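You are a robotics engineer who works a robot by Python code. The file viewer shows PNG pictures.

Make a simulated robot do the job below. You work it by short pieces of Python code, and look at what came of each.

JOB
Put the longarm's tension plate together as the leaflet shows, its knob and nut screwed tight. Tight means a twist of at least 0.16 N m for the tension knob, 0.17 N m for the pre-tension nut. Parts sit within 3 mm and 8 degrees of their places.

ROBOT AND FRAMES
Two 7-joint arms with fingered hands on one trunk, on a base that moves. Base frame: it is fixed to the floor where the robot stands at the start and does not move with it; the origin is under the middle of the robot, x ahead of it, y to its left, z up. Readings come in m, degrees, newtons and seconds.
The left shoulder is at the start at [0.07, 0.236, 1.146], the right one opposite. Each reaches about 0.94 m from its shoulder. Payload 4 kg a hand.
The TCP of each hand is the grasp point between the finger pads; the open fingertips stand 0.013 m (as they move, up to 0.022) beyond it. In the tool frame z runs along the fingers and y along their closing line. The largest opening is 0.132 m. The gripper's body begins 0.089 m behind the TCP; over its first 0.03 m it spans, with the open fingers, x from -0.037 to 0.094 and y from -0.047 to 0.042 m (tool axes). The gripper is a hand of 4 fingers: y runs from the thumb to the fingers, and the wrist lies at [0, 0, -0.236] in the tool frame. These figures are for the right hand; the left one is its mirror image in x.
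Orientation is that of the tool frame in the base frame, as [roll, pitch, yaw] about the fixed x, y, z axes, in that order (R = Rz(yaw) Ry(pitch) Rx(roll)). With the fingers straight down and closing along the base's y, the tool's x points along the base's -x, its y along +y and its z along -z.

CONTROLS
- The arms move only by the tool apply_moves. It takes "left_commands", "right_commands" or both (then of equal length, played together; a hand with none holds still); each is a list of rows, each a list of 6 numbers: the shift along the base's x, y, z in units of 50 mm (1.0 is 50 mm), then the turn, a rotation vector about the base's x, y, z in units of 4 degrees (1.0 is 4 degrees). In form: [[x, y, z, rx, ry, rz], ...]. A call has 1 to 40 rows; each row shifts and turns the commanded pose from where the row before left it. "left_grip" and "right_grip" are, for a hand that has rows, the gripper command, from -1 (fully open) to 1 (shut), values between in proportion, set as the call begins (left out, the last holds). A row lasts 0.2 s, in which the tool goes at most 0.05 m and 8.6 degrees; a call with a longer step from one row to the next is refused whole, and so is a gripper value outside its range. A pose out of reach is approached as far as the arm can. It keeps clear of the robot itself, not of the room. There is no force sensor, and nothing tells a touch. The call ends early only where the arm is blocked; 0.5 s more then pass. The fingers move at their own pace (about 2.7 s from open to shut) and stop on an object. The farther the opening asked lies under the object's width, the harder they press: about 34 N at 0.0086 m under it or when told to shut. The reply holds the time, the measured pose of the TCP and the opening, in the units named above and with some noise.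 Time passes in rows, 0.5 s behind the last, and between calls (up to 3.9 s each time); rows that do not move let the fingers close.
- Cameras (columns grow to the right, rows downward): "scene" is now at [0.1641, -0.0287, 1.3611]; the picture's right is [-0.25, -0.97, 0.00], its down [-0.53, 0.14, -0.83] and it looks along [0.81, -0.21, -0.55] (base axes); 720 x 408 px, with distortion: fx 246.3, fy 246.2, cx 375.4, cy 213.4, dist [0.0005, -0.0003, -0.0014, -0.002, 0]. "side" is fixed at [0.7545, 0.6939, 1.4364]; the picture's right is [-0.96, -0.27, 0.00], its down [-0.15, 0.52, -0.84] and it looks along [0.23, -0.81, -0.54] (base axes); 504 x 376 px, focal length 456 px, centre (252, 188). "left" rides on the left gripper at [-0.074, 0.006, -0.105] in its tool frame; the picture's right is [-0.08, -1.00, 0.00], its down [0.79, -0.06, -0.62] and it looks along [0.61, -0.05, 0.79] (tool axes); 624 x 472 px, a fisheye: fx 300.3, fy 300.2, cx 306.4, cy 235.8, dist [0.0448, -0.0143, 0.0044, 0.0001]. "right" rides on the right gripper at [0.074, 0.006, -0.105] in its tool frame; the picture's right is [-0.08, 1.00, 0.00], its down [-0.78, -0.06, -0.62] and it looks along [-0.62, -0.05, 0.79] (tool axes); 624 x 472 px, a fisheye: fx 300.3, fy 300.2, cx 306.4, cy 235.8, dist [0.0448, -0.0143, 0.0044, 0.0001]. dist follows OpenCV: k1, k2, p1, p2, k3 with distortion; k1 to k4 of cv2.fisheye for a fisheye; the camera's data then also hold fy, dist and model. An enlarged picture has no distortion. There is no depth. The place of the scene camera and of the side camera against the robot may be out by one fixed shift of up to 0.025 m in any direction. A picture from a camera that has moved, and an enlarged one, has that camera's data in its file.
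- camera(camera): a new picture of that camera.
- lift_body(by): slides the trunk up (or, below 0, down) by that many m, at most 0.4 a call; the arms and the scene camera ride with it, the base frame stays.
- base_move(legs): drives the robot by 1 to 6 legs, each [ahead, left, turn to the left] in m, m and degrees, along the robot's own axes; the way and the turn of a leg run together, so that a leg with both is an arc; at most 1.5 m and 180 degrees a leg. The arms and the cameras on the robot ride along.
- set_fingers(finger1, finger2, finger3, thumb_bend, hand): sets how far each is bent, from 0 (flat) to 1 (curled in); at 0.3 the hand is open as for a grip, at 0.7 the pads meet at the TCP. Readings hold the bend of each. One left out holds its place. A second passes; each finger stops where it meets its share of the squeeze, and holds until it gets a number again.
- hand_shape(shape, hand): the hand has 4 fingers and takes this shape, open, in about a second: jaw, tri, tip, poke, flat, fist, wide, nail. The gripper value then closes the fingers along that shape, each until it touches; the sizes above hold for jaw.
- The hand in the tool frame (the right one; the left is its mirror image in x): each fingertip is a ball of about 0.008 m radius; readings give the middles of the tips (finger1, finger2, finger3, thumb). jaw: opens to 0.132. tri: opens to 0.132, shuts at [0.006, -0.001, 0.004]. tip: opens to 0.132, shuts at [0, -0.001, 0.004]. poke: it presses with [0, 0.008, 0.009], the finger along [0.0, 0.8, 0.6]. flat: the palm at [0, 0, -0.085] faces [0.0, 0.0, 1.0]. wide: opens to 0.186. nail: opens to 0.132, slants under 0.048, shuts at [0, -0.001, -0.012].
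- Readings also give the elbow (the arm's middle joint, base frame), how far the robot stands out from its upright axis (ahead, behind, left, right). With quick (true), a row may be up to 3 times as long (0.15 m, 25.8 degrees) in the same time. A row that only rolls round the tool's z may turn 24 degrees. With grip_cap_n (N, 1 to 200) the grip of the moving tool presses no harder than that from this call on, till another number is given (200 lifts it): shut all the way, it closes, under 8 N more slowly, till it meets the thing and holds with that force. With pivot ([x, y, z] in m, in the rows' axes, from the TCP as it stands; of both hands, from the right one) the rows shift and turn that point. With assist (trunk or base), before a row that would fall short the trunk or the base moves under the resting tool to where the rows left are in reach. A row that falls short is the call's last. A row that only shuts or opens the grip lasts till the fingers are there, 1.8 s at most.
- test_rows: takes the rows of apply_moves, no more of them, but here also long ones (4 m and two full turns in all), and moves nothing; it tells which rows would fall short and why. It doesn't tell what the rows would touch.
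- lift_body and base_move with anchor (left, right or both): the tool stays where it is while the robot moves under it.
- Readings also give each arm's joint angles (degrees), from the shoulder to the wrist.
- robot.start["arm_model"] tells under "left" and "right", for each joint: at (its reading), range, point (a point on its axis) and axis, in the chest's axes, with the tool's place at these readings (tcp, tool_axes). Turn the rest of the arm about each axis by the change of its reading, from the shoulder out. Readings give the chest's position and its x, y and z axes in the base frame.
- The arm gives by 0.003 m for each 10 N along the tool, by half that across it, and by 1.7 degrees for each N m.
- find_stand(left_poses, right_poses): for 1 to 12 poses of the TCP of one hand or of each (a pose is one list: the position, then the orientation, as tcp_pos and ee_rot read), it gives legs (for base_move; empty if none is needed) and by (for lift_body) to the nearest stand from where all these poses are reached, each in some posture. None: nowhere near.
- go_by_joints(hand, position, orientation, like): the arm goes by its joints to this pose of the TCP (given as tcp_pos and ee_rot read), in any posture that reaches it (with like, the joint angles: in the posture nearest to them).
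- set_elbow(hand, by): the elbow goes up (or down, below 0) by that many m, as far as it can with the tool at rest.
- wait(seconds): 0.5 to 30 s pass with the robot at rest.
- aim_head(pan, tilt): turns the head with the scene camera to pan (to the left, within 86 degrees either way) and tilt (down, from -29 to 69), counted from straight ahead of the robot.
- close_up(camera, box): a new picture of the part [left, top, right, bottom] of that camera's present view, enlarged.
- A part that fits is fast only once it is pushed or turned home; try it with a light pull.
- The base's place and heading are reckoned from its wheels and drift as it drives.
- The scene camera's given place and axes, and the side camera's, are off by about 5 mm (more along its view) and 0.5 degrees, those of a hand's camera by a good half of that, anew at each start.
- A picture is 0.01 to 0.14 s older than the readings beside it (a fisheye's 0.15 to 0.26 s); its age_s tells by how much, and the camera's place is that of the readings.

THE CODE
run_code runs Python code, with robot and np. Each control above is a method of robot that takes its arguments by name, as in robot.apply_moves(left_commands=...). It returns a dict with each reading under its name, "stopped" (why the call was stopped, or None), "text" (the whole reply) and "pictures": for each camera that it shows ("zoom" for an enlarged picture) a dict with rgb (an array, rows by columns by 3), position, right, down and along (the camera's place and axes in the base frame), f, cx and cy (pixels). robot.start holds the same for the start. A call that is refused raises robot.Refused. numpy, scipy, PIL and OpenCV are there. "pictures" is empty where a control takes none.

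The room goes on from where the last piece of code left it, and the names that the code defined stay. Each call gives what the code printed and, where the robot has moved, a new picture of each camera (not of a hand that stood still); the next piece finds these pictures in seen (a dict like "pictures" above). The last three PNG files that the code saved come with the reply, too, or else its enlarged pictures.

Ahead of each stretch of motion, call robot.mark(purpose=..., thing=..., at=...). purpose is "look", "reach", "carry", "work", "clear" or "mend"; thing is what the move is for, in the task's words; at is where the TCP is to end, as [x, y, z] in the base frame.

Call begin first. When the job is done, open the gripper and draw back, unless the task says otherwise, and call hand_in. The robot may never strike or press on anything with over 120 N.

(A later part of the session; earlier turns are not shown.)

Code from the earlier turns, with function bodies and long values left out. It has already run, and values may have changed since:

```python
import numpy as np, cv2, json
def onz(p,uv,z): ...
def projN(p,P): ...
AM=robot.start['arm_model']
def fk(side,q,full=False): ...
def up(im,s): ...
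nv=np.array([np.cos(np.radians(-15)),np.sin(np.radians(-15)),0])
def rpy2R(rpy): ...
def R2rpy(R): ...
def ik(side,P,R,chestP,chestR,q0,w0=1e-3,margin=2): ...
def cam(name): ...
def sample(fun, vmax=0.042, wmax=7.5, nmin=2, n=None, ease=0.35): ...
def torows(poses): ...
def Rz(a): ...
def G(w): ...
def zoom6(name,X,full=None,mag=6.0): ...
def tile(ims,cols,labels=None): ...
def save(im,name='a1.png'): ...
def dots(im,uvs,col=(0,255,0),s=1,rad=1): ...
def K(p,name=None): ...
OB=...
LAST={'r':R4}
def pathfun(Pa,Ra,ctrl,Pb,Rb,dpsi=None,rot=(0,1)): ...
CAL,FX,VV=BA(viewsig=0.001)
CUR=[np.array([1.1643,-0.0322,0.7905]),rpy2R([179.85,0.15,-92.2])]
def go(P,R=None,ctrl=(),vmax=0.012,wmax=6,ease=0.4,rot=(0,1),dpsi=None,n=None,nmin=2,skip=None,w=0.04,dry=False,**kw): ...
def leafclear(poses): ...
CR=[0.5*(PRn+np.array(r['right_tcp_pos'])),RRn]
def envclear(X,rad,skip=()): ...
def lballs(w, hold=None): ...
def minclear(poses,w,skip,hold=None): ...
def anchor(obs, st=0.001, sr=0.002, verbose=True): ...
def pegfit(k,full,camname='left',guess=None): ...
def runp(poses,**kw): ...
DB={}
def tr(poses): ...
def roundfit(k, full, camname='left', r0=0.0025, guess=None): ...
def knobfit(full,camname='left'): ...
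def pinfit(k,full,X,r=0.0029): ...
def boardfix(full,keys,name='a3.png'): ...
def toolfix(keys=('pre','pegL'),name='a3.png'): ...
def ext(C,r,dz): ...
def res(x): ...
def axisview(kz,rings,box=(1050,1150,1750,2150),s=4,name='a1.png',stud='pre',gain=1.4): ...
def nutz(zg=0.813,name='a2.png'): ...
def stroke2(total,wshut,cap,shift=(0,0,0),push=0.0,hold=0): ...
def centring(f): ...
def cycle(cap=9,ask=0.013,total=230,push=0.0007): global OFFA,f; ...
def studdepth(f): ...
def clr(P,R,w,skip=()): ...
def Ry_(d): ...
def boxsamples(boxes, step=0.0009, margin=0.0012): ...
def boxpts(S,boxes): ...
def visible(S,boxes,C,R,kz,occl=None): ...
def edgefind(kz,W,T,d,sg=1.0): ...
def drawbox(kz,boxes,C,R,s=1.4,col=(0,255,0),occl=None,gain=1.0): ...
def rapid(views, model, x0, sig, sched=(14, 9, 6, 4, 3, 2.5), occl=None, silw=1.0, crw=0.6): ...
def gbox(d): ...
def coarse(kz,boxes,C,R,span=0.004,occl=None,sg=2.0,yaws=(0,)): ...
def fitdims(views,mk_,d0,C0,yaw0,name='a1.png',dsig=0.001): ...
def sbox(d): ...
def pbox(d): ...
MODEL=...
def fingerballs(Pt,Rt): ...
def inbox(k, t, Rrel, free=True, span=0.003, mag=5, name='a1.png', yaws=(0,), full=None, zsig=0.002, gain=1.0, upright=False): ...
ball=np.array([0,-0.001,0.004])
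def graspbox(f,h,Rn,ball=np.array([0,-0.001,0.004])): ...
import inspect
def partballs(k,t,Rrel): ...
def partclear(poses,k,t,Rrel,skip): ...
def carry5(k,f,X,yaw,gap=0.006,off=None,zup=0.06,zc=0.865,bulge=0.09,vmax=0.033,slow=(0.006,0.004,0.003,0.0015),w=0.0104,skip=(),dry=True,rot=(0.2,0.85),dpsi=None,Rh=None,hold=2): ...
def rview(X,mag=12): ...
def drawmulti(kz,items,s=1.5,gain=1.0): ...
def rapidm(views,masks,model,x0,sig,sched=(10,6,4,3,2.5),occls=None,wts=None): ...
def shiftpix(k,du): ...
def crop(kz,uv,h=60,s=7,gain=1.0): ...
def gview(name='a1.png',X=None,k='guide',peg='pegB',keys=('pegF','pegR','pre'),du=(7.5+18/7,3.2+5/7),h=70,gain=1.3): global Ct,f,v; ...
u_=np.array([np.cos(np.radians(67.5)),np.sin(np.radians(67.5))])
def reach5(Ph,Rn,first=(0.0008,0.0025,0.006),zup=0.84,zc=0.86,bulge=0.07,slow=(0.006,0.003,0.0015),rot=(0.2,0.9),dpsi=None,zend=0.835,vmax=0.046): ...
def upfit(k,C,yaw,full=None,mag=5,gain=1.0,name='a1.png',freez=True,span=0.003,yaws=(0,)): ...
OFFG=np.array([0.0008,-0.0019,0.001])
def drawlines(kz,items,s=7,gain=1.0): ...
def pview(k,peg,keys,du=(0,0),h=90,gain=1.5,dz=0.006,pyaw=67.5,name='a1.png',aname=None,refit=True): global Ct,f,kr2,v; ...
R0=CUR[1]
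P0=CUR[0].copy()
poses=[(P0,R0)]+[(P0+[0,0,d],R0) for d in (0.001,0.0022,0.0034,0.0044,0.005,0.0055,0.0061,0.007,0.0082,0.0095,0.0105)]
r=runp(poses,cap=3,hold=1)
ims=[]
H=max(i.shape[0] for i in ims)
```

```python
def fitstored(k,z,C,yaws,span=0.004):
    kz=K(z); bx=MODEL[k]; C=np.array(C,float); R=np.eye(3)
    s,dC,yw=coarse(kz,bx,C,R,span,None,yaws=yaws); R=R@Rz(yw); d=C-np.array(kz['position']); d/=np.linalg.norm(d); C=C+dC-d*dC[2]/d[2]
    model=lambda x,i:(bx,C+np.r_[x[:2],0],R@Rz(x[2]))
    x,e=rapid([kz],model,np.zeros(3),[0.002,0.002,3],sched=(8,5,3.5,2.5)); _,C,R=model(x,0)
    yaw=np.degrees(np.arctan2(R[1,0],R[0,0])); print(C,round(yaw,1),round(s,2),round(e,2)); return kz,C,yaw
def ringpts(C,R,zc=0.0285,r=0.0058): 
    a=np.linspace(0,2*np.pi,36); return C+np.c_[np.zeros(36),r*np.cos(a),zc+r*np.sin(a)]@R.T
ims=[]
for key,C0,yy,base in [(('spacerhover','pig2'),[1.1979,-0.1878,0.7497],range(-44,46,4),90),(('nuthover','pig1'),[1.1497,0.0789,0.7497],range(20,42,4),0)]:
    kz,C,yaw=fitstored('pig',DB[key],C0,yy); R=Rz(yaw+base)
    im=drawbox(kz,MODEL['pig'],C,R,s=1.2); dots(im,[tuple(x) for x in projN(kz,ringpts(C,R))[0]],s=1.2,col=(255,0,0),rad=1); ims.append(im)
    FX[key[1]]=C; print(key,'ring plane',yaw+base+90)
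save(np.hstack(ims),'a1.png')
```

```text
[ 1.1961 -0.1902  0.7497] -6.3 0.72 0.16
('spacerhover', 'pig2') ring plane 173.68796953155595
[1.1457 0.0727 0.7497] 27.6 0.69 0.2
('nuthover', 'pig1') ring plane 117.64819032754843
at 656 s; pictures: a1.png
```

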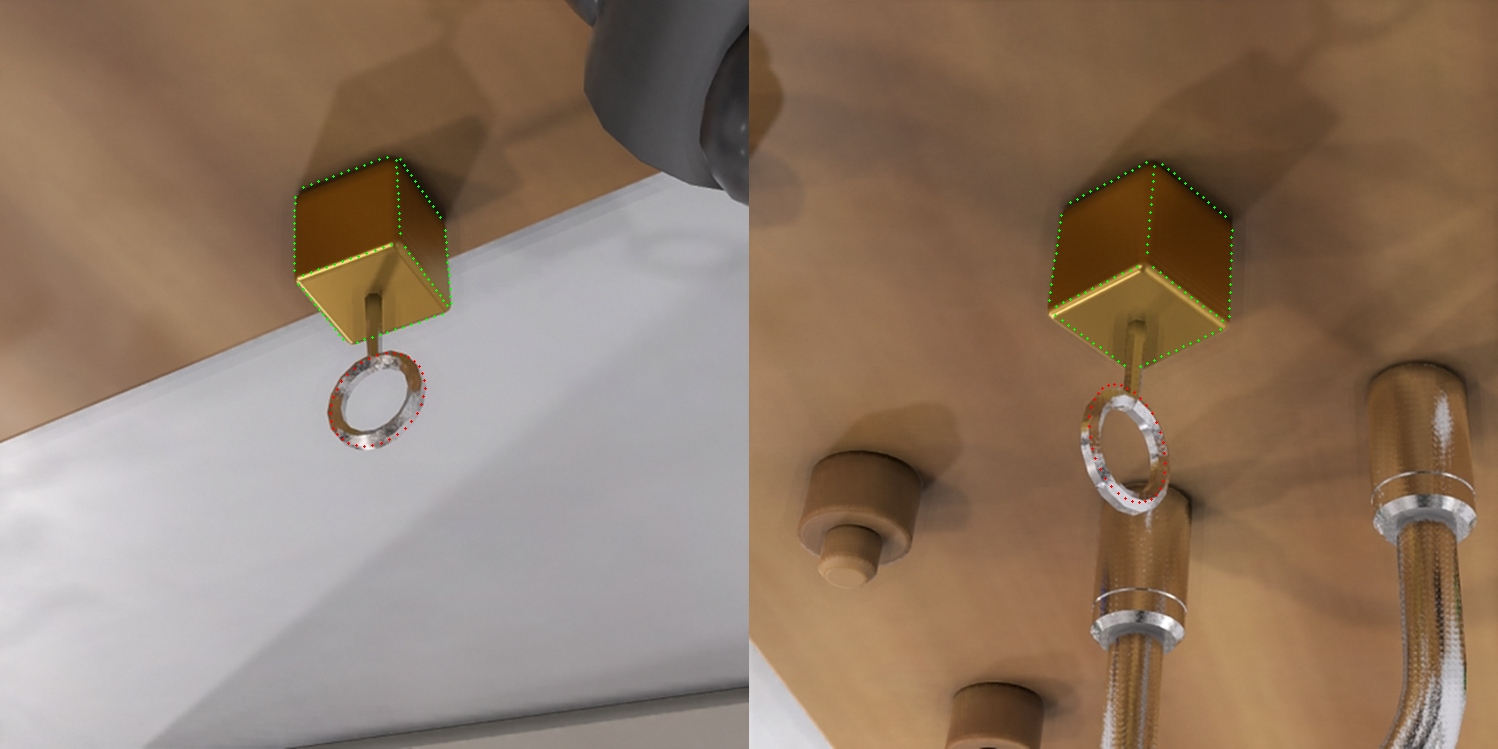

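```python
Rn=rpy2R([177.5,0,263.7-360]); XP=np.array([1.197,-0.189,0.7497])
Pg=XP+[0,0,0.0112]-Rn@ball-np.array([0.0008,-0.0008,0.0005]); Ph=Pg+[0,0,0.011]
ps=reach5(Ph,Rn,zup=0.84,zc=0.858,bulge=0.05,zend=0.83)
c1=minclear(ps[:6],0.028,('sensor','plate')); c2=minclear(ps[5:],0.028,('pig2',))
print(len(ps),c1,c2,tr(ps),clr(Pg,Rn,0.028,('pig2','board','desk')))
if min(c1[0],c2[0])>0.004:
    robot.mark(purpose='reach',thing='first pigtail guide',at=[float(x) for x in Pg])
    r=runp(ps,grip=G(0.028),cap=9,hold=3)
    f=upfit('pig',XP,83.7,span=0.004,yaws=(-3,0,3))
```

```text
22 (0.0132, 'pre') (0.0081, 'board') every row is in reach ((0.0061, 'pin_red'), np.float64(0.081))
rows 24 t 662.5 stopped None P [ 1.1969 -0.1893  0.7754] err mm [ 1.55 -1.24 -0.  ] rpy [177.67   0.   -96.19] w 0.0281 tips [0.0, 0.0218, 0.0061] [-0.0001, -0.024, 0.0031] q [100.3, 27.5, -128.5, 60.8, -65.8, 25.4, -46.8]
pig base in tool [-0.0016 -0.0027  0.0271] world yaw 86.1 C [ 1.1987 -0.188   0.7482] score 0.71 res 0.14 P-cmd [ 1.5 -1.2 -0. ]
at 662 s; pictures: scene, right, left, side, a1.png
```

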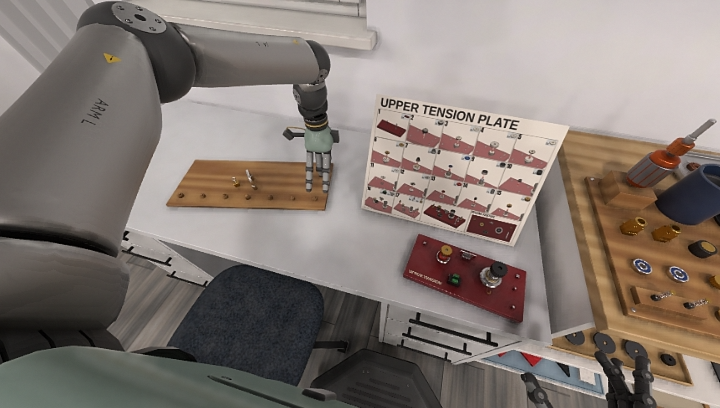

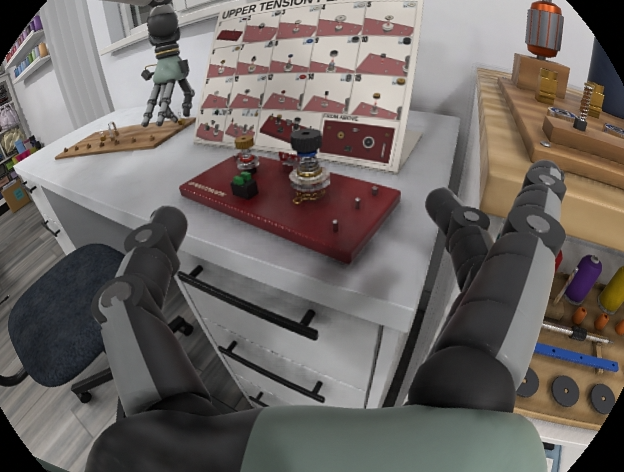

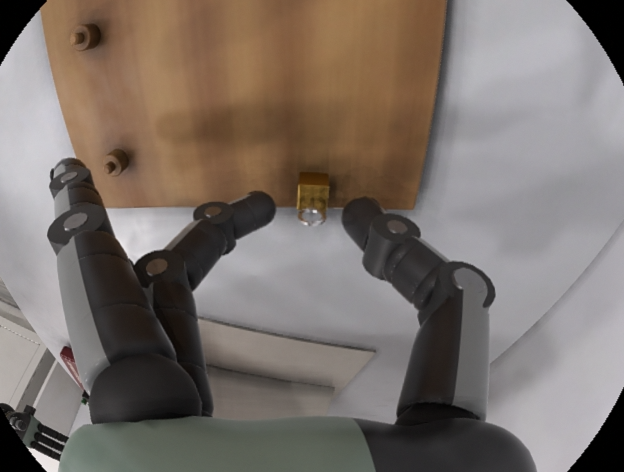

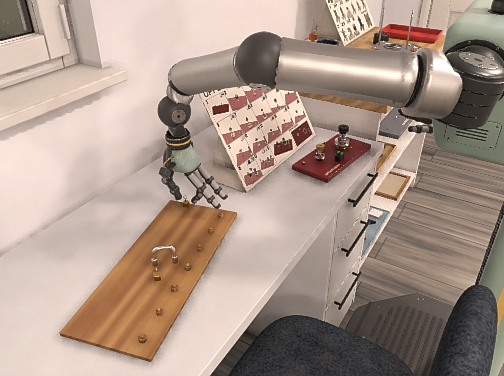

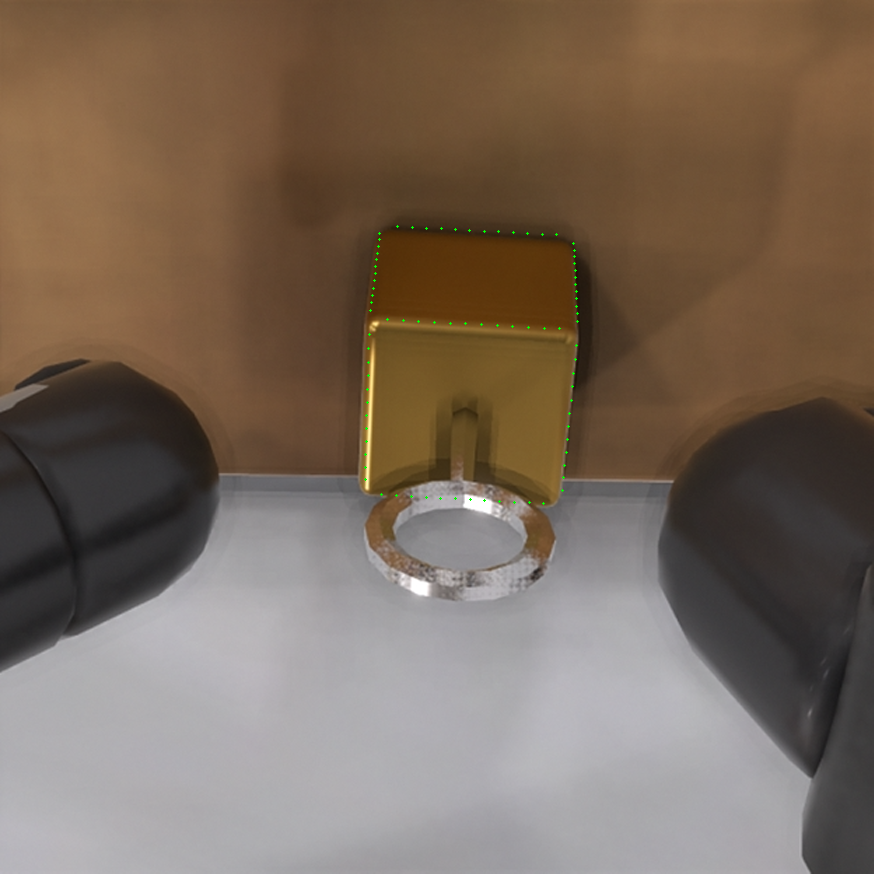

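```python
MODEL['pig']=[(0,0,0,0.014,0.014,0.0139)]
f=upfit('pig',[1.1987,-0.187,0.7497],86,freez=False,name=None)
yw=np.degrees(np.arctan2(f['Rw'][1,0],f['Rw'][0,0])); Rn=rpy2R([177.5,0,yw-180-0.1])
Pg=graspbox(f,0.0112,Rn)+[-0.0001,0.0002,0]; print(Pg-CUR[0])
r=go(Pg,Rn,vmax=0.005,hold=1)
f=upfit('pig',f['C'],yw,freez=False)
print(graspbox(f,0.0110,Rn)-CUR[0])
```

```text
pig base in tool [-0.0017 -0.0025  0.0257] world yaw 85.3 C [ 1.1985 -0.1878  0.7497] score 0.69 res 0.18 P-cmd [ 1.5 -1.2 -0. ]
[ 0.0007  0.0018 -0.0105]
rows 5 t 663.6 stopped None P [ 1.1969 -0.1869  0.7659] err mm [ 0.81 -0.61  0.95] rpy [177.5   -0.04 -94.82] w 0.0281 tips [0.0, 0.0218, 0.0061] [-0.0001, -0.024, 0.0031] q [97.4, 27.9, -124.7, 58.5, -67.7, 23.0, -47.8]
pig base in tool [ 0.0002 -0.0009  0.0162] world yaw 86.3 C [ 1.1971 -0.1871  0.7497] score 0.71 res 0.27 P-cmd [ 0.8 -0.6  1. ]
[-0.0006 -0.0001 -0.0012]
at 664 s; pictures: scene, left, side, a1.png
```

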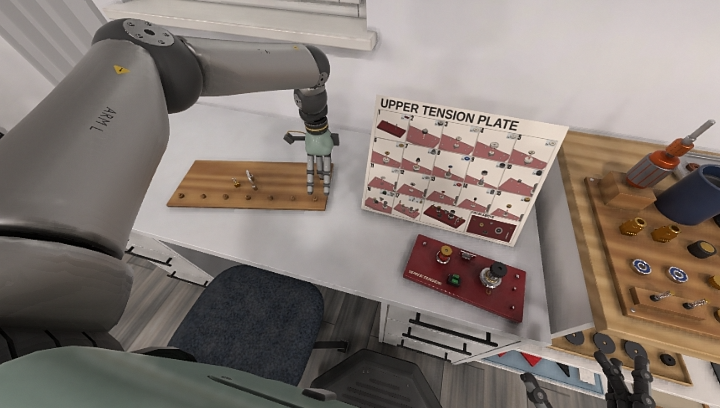

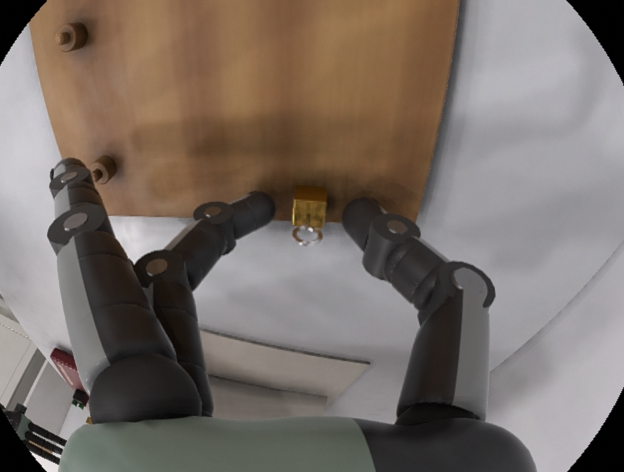

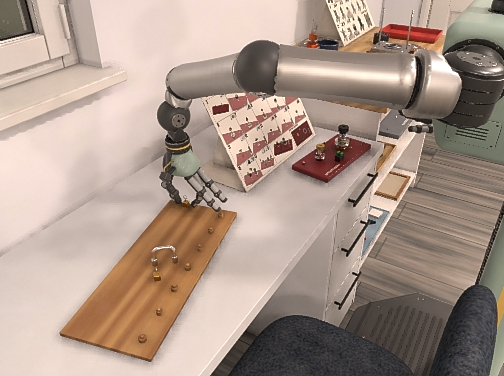

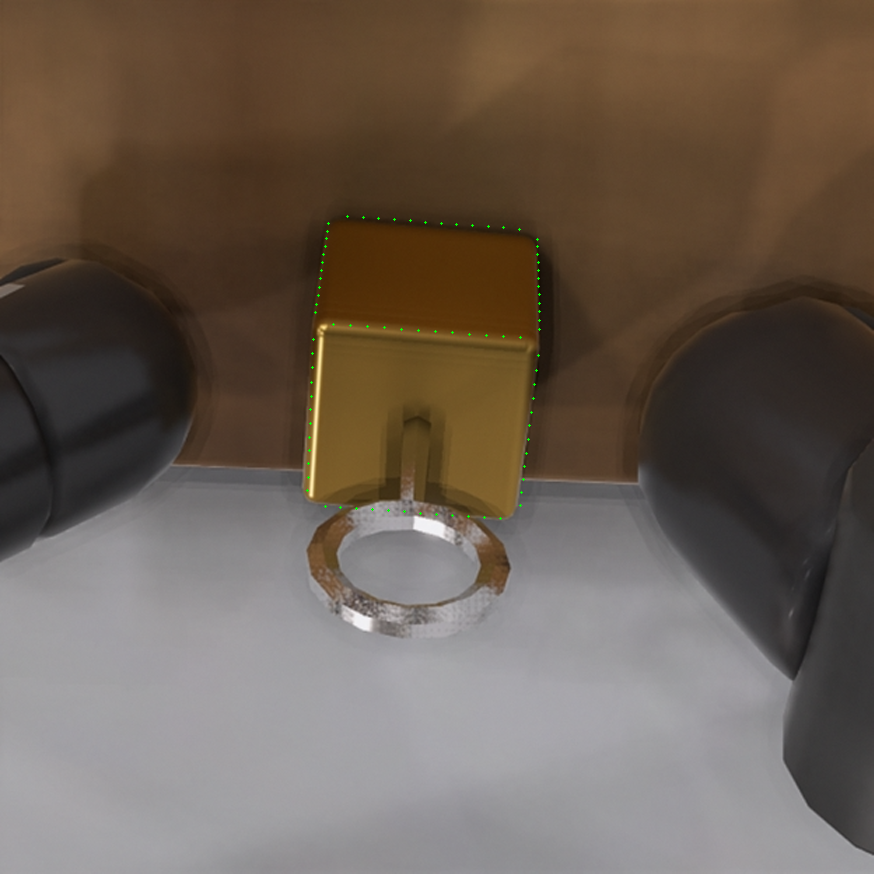

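```python
P0=CUR[0].copy(); P1=P0+[-0.0005,-0.0001,-0.001]; Rn=Rz(0.6)@CUR[1]
robot.mark(purpose='carry',thing='first pigtail guide to the right-hand peg',at=[0.8573,-0.674,0.776])
poses=[(P0,CUR[1]),(P0+(P1-P0)*0.9,Rn)]+[(P1,Rn)]*7+[(P1+[0,0,d],Rn) for d in (0.001,0.0035,0.007)]
r=runp(poses,grip=G(0.003),cap=7.5)
f=inbox('pig',[0,-0.0005,0.015],f['Rrel'])
```

```text
rows 11 t 666.2 stopped None P [ 1.1968 -0.1877  0.7717] err mm [ 1.26 -1.3   0.78] rpy [177.59  -0.06 -94.28] w 0.0102 tips [-0.0003, 0.0117, 0.0052] [0.0001, -0.0142, 0.0038] q [97.9, 28.2, -124.5, 59.0, -68.3, 23.0, -47.4]
pig base in tool [ 0.0006 -0.002   0.0166] yaw in tool 179.6 world yaw 86.1 n [ 0.4 -0.5] C [ 1.1981 -0.1884  0.755 ] score 0.62 res 0.13
at 666 s; pictures: scene, left, side, a1.png
```

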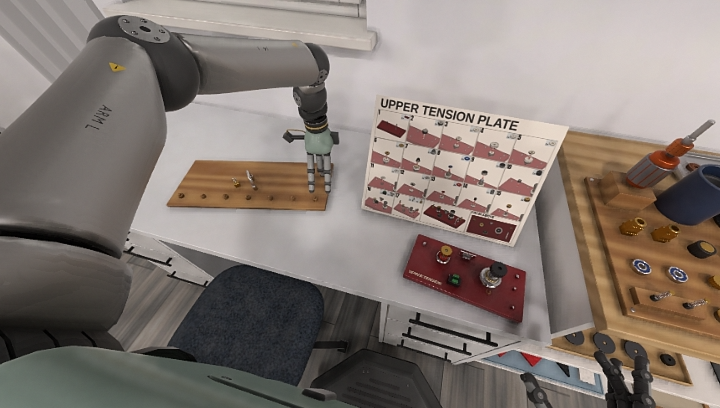

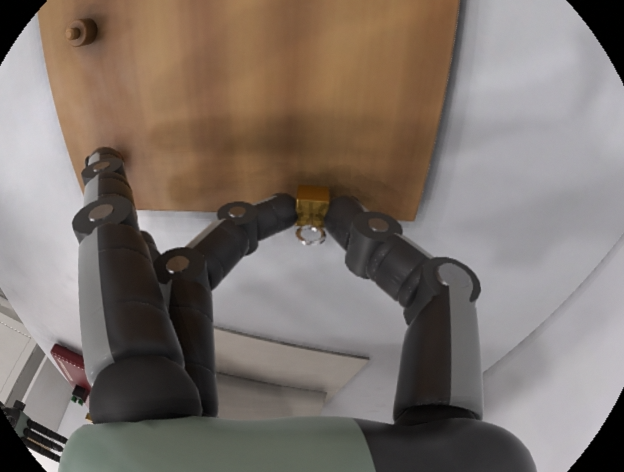

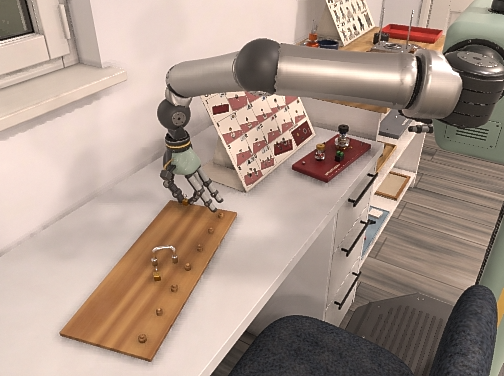

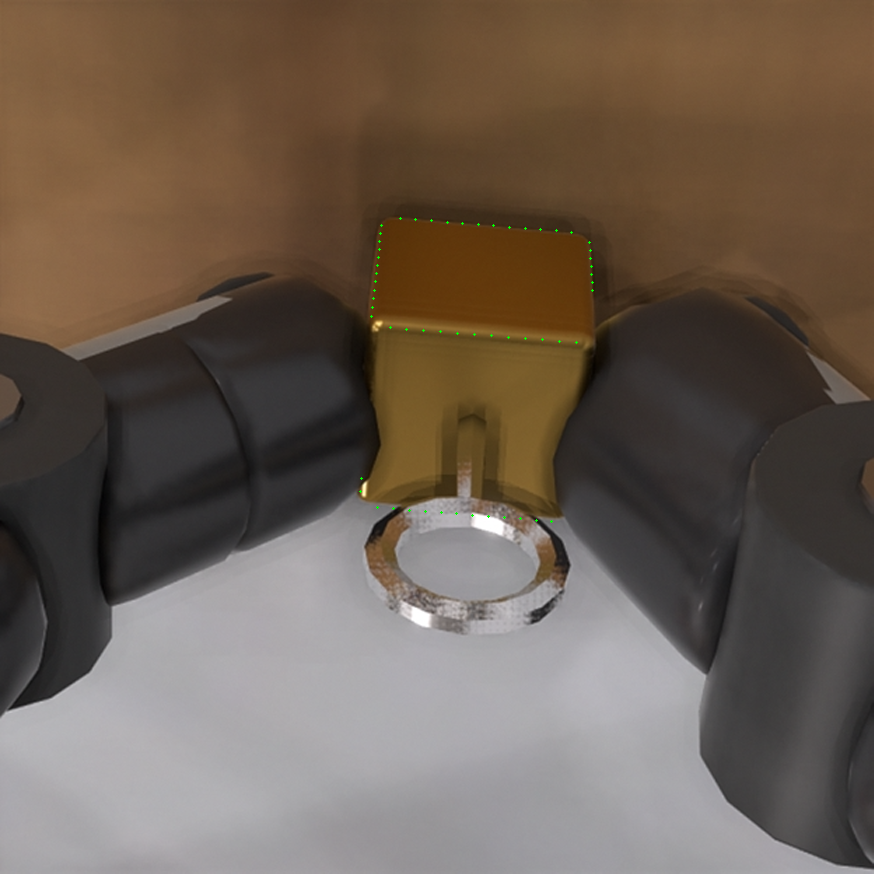

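```python
OB.pop('pig2',None); f['t']=np.array([0.0001,-0.0018,0.0157])
Rh=rpy2R([177.5,0,-112.7])
ps=carry5('pig',f,FX['pegR'],67.5,skip=('pegR',),Rh=Rh,off=OFFG,w=0.0104,gap=0.006,vmax=0.036,zc=0.872,bulge=0.08)
Pe=ps[-1][0]
for w_ in (0.0104,0.022): print(clr(Pe+[0,0,-0.014],Rh,w_,('pegR','plate')),clr(Pe+[0,0,-0.014],Rh,w_,('pegR','plate','h1')),clr(Pe+[0,0,-0.014],Rh,w_,('pegR','plate','h1','h2')))
print(np.array([p[0] for p in ps]).round(3)[-14:])
```

```text
28 (np.float64(0.005), 'leaflet') part (0.0109, 'main') leaflet 0.005 left hand would fall short: row 20, 21 (row 20: joint 2, 5 at its end (1 is at the shoulder); short by 0.022 m and 1.0 degrees; no clear posture reaches the last pose fro rpy [ 177.5    0.  -112.7] Pe [ 0.8563 -0.6728  0.7905]
((0.0019, 'h1'), np.float64(0.058)) ((0.0083, 'h2'), np.float64(0.058)) ((0.014, 'main'), np.float64(0.058))
((-0.0021, 'h1'), np.float64(0.058)) ((0.0083, 'h2'), np.float64(0.058)) ((0.014, 'main'), np.float64(0.058))
[[ 0.95  -0.481  0.861]
 [ 0.932 -0.512  0.862]
 [ 0.915 -0.542  0.862]
 [ 0.898 -0.574  0.862]
 [ 0.883 -0.605  0.86 ]
 [ 0.869 -0.637  0.855]
 [ 0.86  -0.661  0.844]
 [ 0.857 -0.671  0.826]
 [ 0.856 -0.673  0.812]
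 [ 0.856 -0.673  0.805]
 [ 0.856 -0.673  0.799]
 [ 0.856 -0.673  0.795]
 [ 0.856 -0.673  0.792]
 [ 0.856 -0.673  0.79 ]]
at 666 s; pictures: scene, side
```

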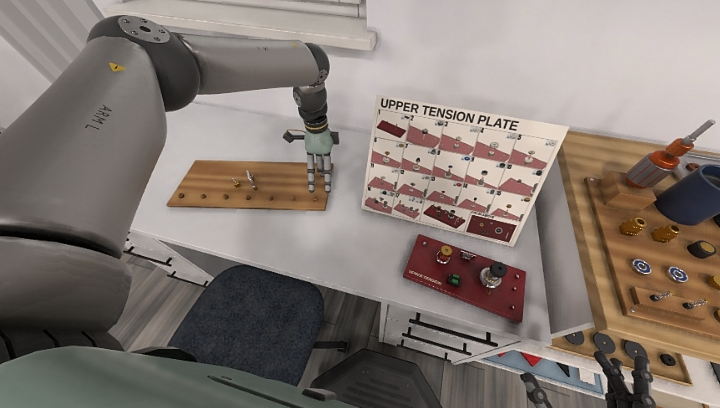

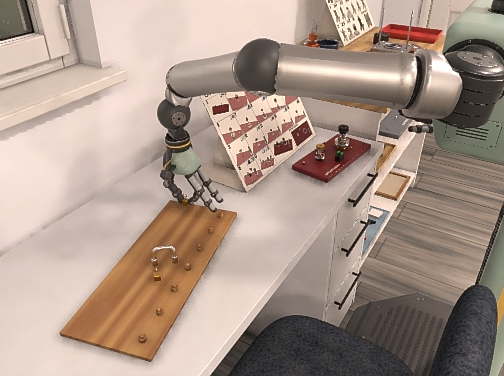

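```python
print(robot.test_rows(left_commands=torows(ps))['text'][:1200])
am=robot.start['arm_model']['left']
print([(j['range']) for j in am['joints']] if 'joints' in am else am.keys())
r=LAST['r']; print(r['trunk travel left (down, up)'],r['chest position'],r['robot x, y, heading'],r['left_elbow'],r['stands out'])
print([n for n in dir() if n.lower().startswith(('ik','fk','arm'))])
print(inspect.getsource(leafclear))
```

```text
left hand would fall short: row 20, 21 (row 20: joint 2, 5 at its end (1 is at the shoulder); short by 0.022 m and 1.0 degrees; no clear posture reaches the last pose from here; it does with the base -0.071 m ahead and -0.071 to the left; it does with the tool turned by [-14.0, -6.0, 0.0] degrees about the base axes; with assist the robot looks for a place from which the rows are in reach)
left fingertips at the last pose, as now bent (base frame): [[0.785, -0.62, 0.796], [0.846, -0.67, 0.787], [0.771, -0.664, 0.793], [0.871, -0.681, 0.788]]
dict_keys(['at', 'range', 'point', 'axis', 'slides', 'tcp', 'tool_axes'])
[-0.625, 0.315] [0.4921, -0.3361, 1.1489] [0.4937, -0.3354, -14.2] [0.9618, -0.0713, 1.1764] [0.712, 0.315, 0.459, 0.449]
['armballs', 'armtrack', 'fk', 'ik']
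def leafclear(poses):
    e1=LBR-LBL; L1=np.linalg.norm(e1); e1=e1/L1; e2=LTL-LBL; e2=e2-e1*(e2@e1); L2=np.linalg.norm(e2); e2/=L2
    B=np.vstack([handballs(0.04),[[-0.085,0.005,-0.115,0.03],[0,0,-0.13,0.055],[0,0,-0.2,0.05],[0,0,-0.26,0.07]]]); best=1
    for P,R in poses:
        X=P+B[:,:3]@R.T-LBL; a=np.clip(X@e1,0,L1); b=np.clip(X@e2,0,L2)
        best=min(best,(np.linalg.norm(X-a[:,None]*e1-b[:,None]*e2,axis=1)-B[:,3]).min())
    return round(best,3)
at 666 s; pictures: scene, side
```

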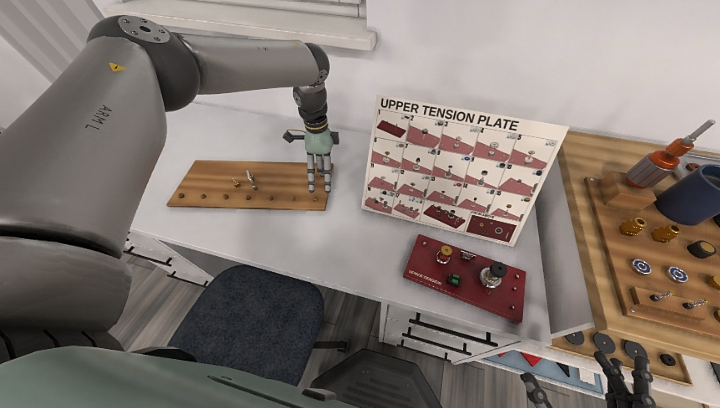

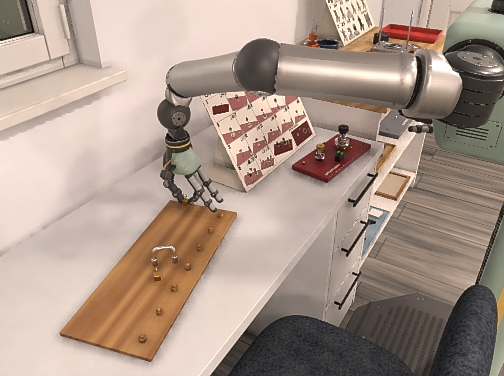

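```python
print(am['range'],am['slides']); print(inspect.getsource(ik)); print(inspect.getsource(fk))
HC=(FX['h1']+FX['h2'])/2
L=[[0.8573,-0.674,0.775,177.5,0,-112.5],[0.8573,-0.674,0.86,177.5,0,-112.5],[HC[0],HC[1],0.80,180,0,-112.5],[HC[0],HC[1],0.86,180,0,-112.5],[0.9435,-0.468,0.775,177.5,0,-112.5],[1.155,0.03,0.79,180,0,117.5],[1.147,0.075,0.765,177.5,0,-152.4],[1.147,0.075,0.85,177.5,0,-152.4]]
print(robot.find_stand(left_poses=L)['text'][:600])
z=robot.close_up(camera='scene',box=[220,240,620,408])['pictures']['zoom']; save(up(z['rgb'],1.6),'a1.png'); zS=z
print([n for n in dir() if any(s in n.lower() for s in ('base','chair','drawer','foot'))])
```

```text
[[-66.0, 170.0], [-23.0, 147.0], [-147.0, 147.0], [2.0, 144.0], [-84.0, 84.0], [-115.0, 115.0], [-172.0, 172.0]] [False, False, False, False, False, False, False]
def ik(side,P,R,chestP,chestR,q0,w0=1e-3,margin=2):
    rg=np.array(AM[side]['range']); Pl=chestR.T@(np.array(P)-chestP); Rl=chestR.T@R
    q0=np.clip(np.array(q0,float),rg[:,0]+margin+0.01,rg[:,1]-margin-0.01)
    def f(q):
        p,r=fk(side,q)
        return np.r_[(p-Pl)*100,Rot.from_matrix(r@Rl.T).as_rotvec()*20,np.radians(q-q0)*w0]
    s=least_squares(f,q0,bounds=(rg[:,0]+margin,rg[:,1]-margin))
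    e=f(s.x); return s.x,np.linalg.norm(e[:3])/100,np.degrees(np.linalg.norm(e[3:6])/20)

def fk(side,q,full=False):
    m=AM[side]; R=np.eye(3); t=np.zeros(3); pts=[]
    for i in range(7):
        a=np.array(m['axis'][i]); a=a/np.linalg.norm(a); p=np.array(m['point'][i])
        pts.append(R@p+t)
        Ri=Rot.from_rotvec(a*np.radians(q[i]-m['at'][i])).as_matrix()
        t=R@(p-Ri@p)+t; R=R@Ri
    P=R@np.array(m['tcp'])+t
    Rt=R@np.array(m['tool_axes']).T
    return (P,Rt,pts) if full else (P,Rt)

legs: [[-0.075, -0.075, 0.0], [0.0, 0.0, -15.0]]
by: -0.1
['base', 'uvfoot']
at 666 s; pictures: scene, side, a1.png
```

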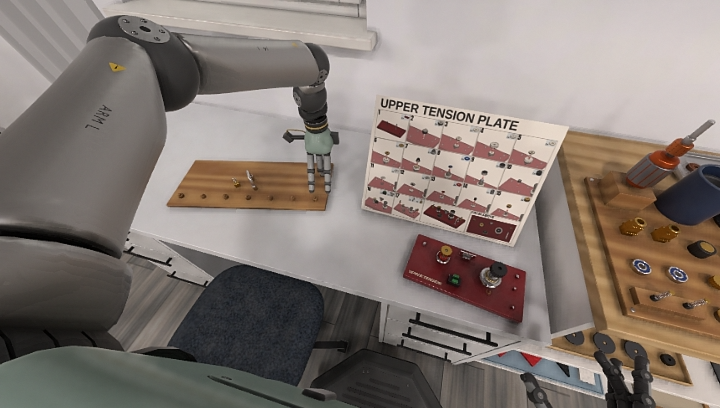

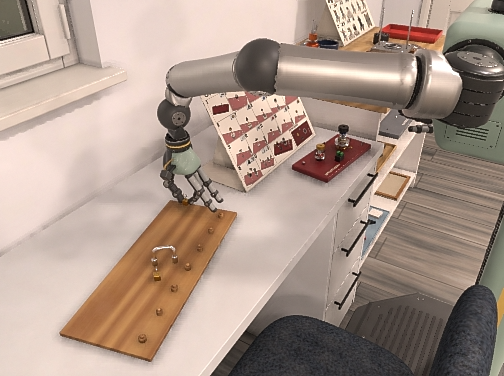

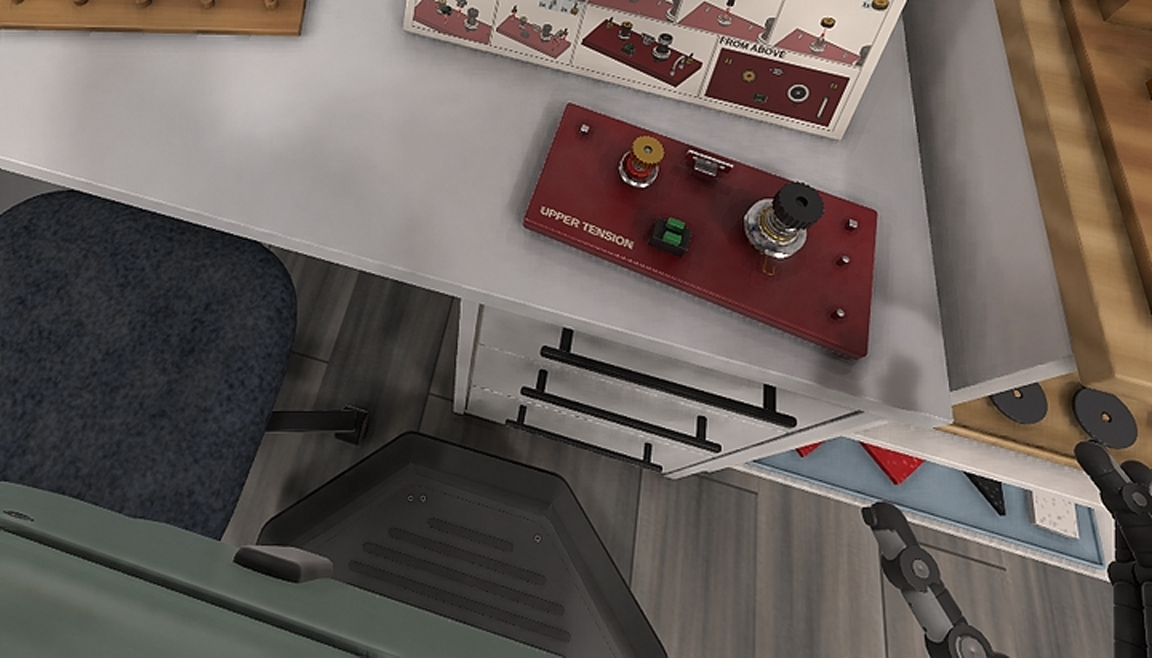

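```python
cP=np.array(r['chest position']); cR=np.array(r['chest axes']).T; print(cR.round(3))
bxy=np.array(r['robot x, y, heading'][:2]); hd=r['robot x, y, heading'][2]
def stand(a,l,t,dz=0):
    d=Rz(hd)@[a,l,0]; b=np.r_[bxy,0]; return b+d+Rz(t)@(cP-b)+[0,0,dz],Rz(t)@cR
q0=np.array([100,0,-118,75,-68,20,-3.])
def best_margin(P,R,c,Rc):
    for m in (20,16,13,10,8,6,4,2,0.5):
        q0_=q0.copy(); 
        for q7 in (0,-100,100):
            q0_[6]=q7
            rg=np.array(AM['left']['range']); q,e,a=ik('left',P,R,c,Rc,q0_,margin=m)
            if e<0.001 and a<0.3: return m,q
    return -1,q
for cand in [(0,0,0),(0,-0.08,0),(-0.03,-0.08,0),(-0.03,-0.11,0),(-0.02,-0.06,-8),(-0.03,-0.08,-8),(-0.05,-0.09,0)]:
    c,Rc=stand(*cand); out=[best_margin(np.array(l[:3]),rpy2R(l[3:]),c,Rc) for l in L+[[0.9063,-0.5652,0.775,180,0,-112.5]]]
    print(cand,[o[0] for o in out],'q4 at pig1',out[6][1][3].round(0),out[1][1].round(0))
```

```text
[[ 0.969  0.248  0.002]
 [-0.248  0.969 -0.   ]
 [-0.002 -0.     1.   ]]
(0, 0, 0) [-1, -1, -1, -1, 20, 16, 16, 8, 13] q4 at pig1 67.0 [ 98. -22. -96.  63. -81.  12. -11.]
(0, -0.08, 0) [6, 8, 10, 10, 20, 13, 16, 8, 20] q4 at pig1 45.0 [ 105.  -15. -104.   77.  -76.   20.   -6.]
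(-0.03, -0.08, 0) [6, 6, 10, 10, 20, 13, 13, 6, 20] q4 at pig1 25.0 [ 107.  -17. -109.   71.  -73.   26.  -10.]
(-0.03, -0.11, 0) [10, 10, 13, 13, 20, 10, -1, -1, 20] q4 at pig1 17.0 [ 109.  -12. -110.   79.  -70.   25.   -7.]
(-0.02, -0.06, -8) [13, 13, 13, 16, 20, 13, 13, 6, 20] q4 at pig1 53.0 [ 108.   -9. -110.   79.  -71.   24.   -1.]
(-0.03, -0.08, -8) [16, 16, 16, 16, 20, 13, 13, 6, 20] q4 at pig1 42.0 [ 110.   -6. -113.   82.  -68.   25.   -1.]
(-0.05, -0.09, 0) [6, 6, 10, 10, 20, 6, -1, -1, 20] q4 at pig1 17.0 [ 109.  -17. -113.   69.  -69.   29.  -11.]
at 666 s; pictures: none, as the robot has not moved
```

```python
zS['cam']='scene'; kS=K(zS); s_=1.6
def loc(X): return (Rz(-hd)@(np.array(X)-np.r_[bxy,0]))[:2].round(3)
pts={'FL':(408,433),'FR':(563,475),'L':(262,525),'R':(665,655)}
for z_ in (0.1,0.15,0.2,0.25,0.3): print(z_,{k:loc(onz(kS,np.array(p)/s_,z_)) for k,p in pts.items()})
print('drawer foot',loc(onz(kS,np.array((458,413))/s_,0)),loc(onz(kS,np.array((668,478))/s_,0)),'caster',loc(onz(kS,np.array((368,425))/s_,0.06)),'shelf',loc(onz(kS,np.array((728,470))/s_,0.0)))
for z_ in (0.15,0.2,0.25): print('low handle',z_,loc(onz(kS,np.array((508,424))/s_,z_)),loc(onz(kS,np.array((662,469))/s_,z_)))
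print('seat',loc(onz(kS,np.array((297,300))/s_,0.47)),loc(onz(kS,np.array((228,535))/s_,0.47)), 'right elbow',loc(r['right_elbow']),r['right_elbow'])
```

```text
0.1 {'FL': array([0.27 , 0.113]), 'FR': array([ 0.276, -0.124]), 'L': array([0.107, 0.281]), 'R': array([ 0.109, -0.285])}
0.15 {'FL': array([0.265, 0.109]), 'FR': array([ 0.27 , -0.118]), 'L': array([0.108, 0.271]), 'R': array([ 0.111, -0.272])}
0.2 {'FL': array([0.26 , 0.106]), 'FR': array([ 0.265, -0.112]), 'L': array([0.11, 0.26]), 'R': array([ 0.112, -0.259])}
0.25 {'FL': array([0.255, 0.102]), 'FR': array([ 0.26 , -0.105]), 'L': array([0.112, 0.25 ]), 'R': array([ 0.114, -0.247])}
0.3 {'FL': array([0.25 , 0.099]), 'FR': array([ 0.255, -0.099]), 'L': array([0.113, 0.24 ]), 'R': array([ 0.116, -0.234])}
drawer foot [0.33  0.047] [ 0.324 -0.299] caster [0.269 0.18 ] shelf [ 0.36  -0.391]
low handle 0.15 [ 0.313 -0.029] [ 0.313 -0.253]
low handle 0.2 [ 0.306 -0.027] [ 0.306 -0.241]
low handle 0.25 [ 0.299 -0.025] [ 0.299 -0.229]
seat [0.332 0.251] [0.103 0.233] right elbow [-0.24  -0.219] [0.2073, -0.4887, 0.9817]
at 666 s; pictures: none, as the robot has not moved
```

```python
W=np.array([0.915,-0.53,0.873]); RW=Rz(8)@Rh; P0=CUR[0]
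m1=P0+(W-P0)*0.35-0.085*nv; m1[2]=0.855; m2=P0+(W-P0)*0.72-0.065*nv; m2[2]=0.872
ps=sample(pathfun(CUR[0],CUR[1],[np.r_[P0[:2],0.815],np.r_[P0[:2]-0.01*nv[:2],0.835],m1,m2],W,RW,rot=(0.2,0.9)),vmax=0.036,wmax=7,ease=0.25)
print(len(ps),minclear(ps[2:],0.0104,()),partclear(ps[2:],'pig',f['t'],f['Rrel'],()),leafclear(ps),tr(ps))
def rode(P,R,s,leg=(-0.02,-0.06,-8)):
    b=np.r_[bxy,0]; d=Rz(hd+leg[2]*s/2)@np.array([leg[0],leg[1],0])*s; return b+d+Rz(leg[2]*s)@(np.array(P)-b),Rz(leg[2]*s)@R
sw=[rode(W,RW,s) for s in np.linspace(0,1,11)]
B=lballs(0.0104); print(min((envclear(P+B[:,:3]@R.T,B[:,3],()) for P,R in sw),key=lambda c:c[0]),partclear(sw,'pig',f['t'],f['Rrel'],()),leafclear(sw),sw[-1][0])
print(rode(CR[0],CR[1],1)[0])
```

```text
18 (np.float64(0.025), 'leaflet') (0.0334, 'board') 0.025 every row is in reach
(0.024, 'main') (0.0217, 'main') 0.092 [ 0.8461 -0.6375  0.873 ]
[ 0.5845 -0.7176  0.86  ]
at 666 s; pictures: scene, side
```

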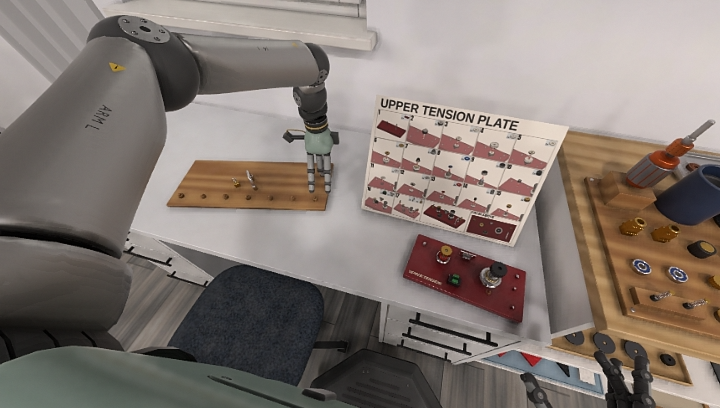

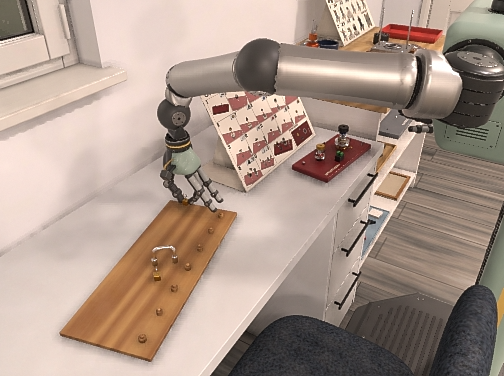

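```python
r=runp(ps,cap=9)
if r is not None and r['stopped'] is None and r['left_width']>0.008:
    old=list(r['robot x, y, heading']); oldR=(np.array(r['right_tcp_pos']),r['right_ee_rot'])
    rb=robot.base_move(legs=[[-0.02,-0.06,-8]]); LAST['r']=rb
    print(rb['stopped'],rb['time'],old,rb['robot x, y, heading'],rb['left_tcp_pos'],rb['left_ee_rot'],rb['left_width'],rb['right_tcp_pos'],rb['left_joint angles'])
    new=rb['robot x, y, heading']; dT=Rz(new[2]-old[2])
    mv=lambda P:np.r_[new[:2],0]+dT@(np.array(P)-np.r_[old[:2],0])
    CUR[0],CUR[1]=mv(CUR[0]),dT@CUR[1]; CR[0],CR[1]=mv(CR[0]),dT@CR[1]; print(CUR[0],R2rpy(CUR[1]))
    f=inbox('pig',f['t'],f['Rrel'])
    save(up(f['full']['rgb'],1.6),'a2.png')
```

```text
rows 17 t 670.1 stopped None P [ 0.9177 -0.5324  0.8744] err mm [ 2.65 -2.44  1.41] rpy [ 177.72   -0.13 -104.43] w 0.0101 tips [-0.0003, 0.0117, 0.0052] [-0.0002, -0.0142, 0.0028] q [110.8, -3.1, -107.5, 90.0, -71.0, 22.9, 3.4]
None 671.6 [0.4937, -0.3354, -14.2] [0.4527, -0.3873, -22.3] [0.8453, -0.6447, 0.8742] [177.8, 0.2, -112.6] 0.0101 [0.5827, -0.7246, 0.8587] [110.8, -3.5, -107.6, 89.9, -71.1, 23.0, 3.4]
[ 0.8424 -0.6393  0.873 ] [ 177.5   -0.  -112.8]
pig base in tool [ 0.0007 -0.0017  0.0165] yaw in tool 179.2 world yaw 68.2 n [-0.6 -1.7] C [ 0.8471 -0.6448  0.8567] score 0.71 res 0.23
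at 672 s; pictures: scene, right, left, side, a1.png, a2.png
```

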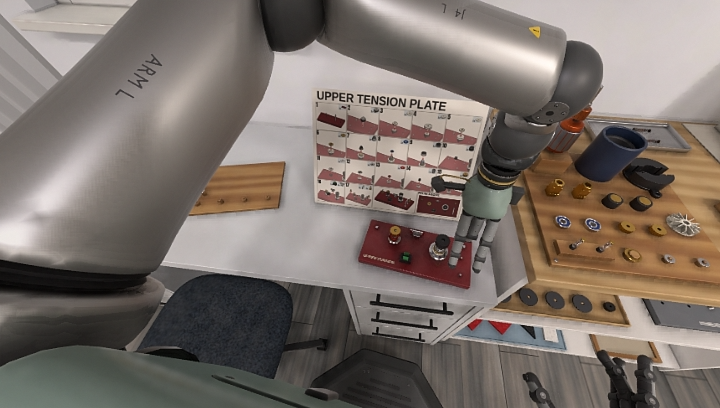

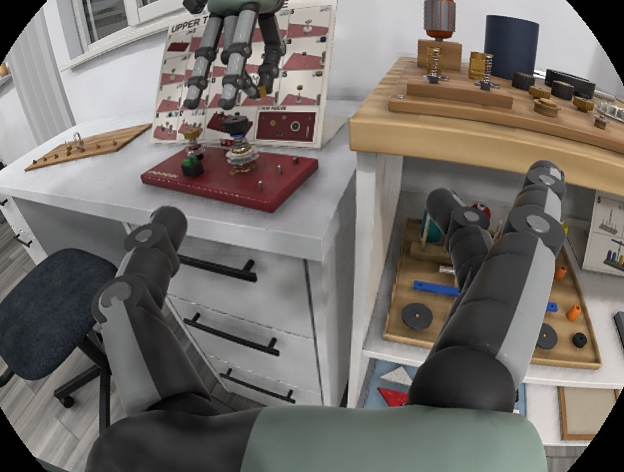

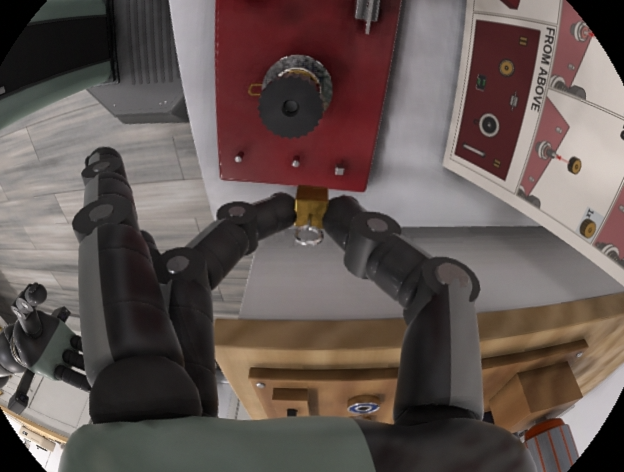

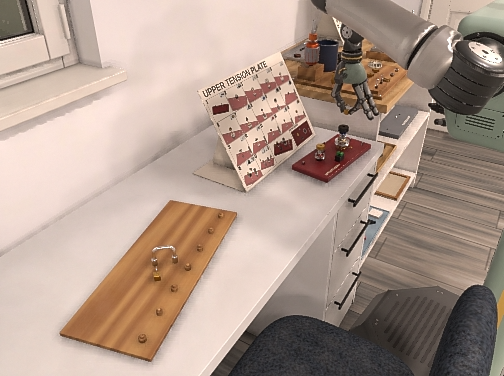

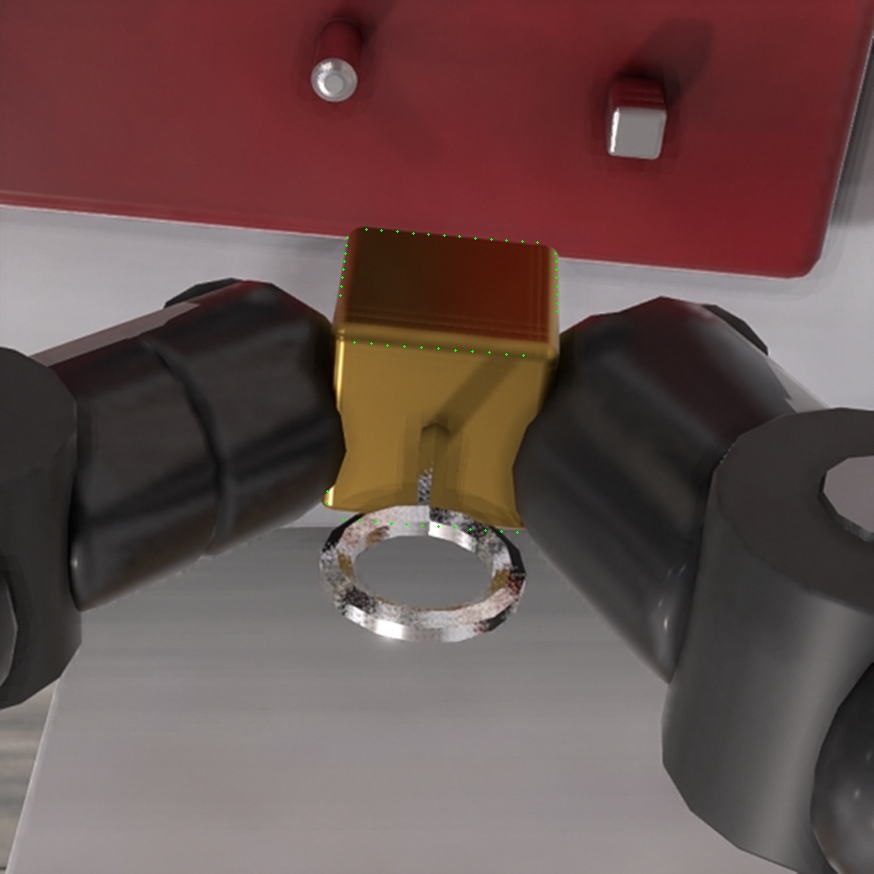

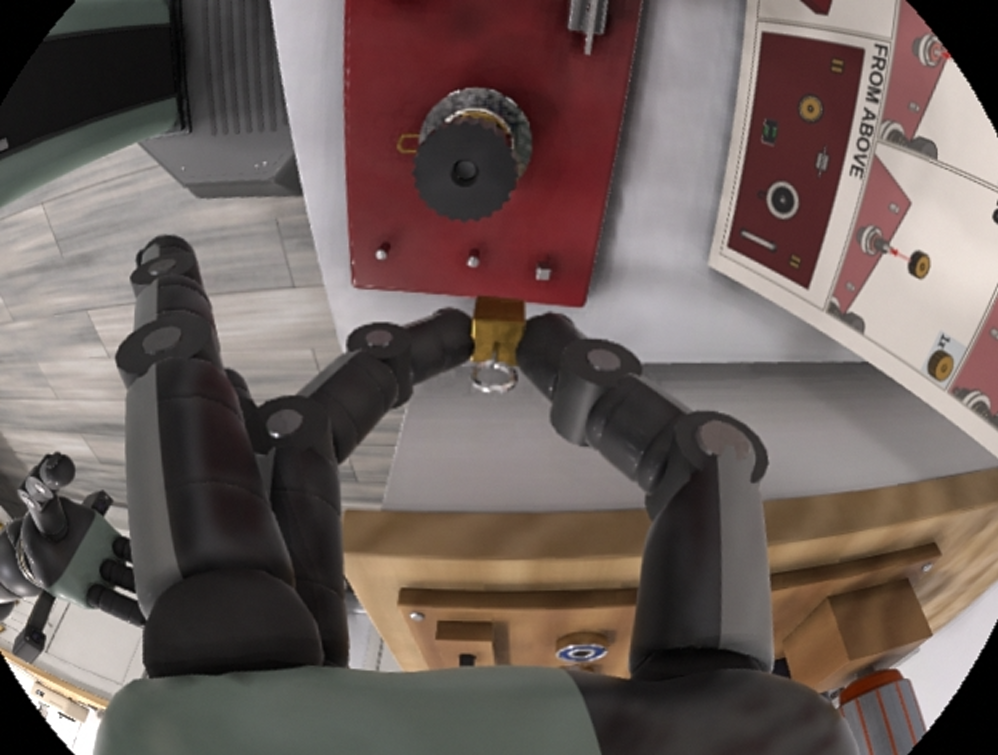

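```python
full=f['full']; ob=[]; ims=[]
for k in ('pegR','h1','h2','knobtop'):
    p=knobfit(full,'left') if k=='knobtop' else pegfit(k,full,'left') if k.startswith('peg') else roundfit(k,full,'left')
    ims.append(p['vis']); print(k,((onz(p['kz'],p['uv'],FX[k][2])-FX[k])*1e3).round(2),p.get('s')); ob.append((p['kz'],p['uv'],FX[k],0.0003))
save(tile(ims,4),'a1.png')
v=anchor(ob,st=0.005,sr=0.003)
print('true tool',f['P']+v[:3],'true-cmd',((f['P']+v[:3]-CUR[0])*1e3).round(2), np.round(f['P'],4))
```

```text
pegR [-0.5  -0.83  0.  ] 0.6893117427825928
h1 [-0.31 -0.8   0.  ] None
h2 [-0.1  -0.73  0.  ] None
knobtop [-0.3 -1.3  0. ] None
anchor [0.47 1.51 1.05] [-0.05  0.    0.06] res [0.2 0.1 0.5 0.5]
true tool [ 0.8468 -0.6423  0.8743] true-cmd [ 4.42 -3.01  1.26] [ 0.8463 -0.6438  0.8732]
at 672 s; pictures: a1.png
```

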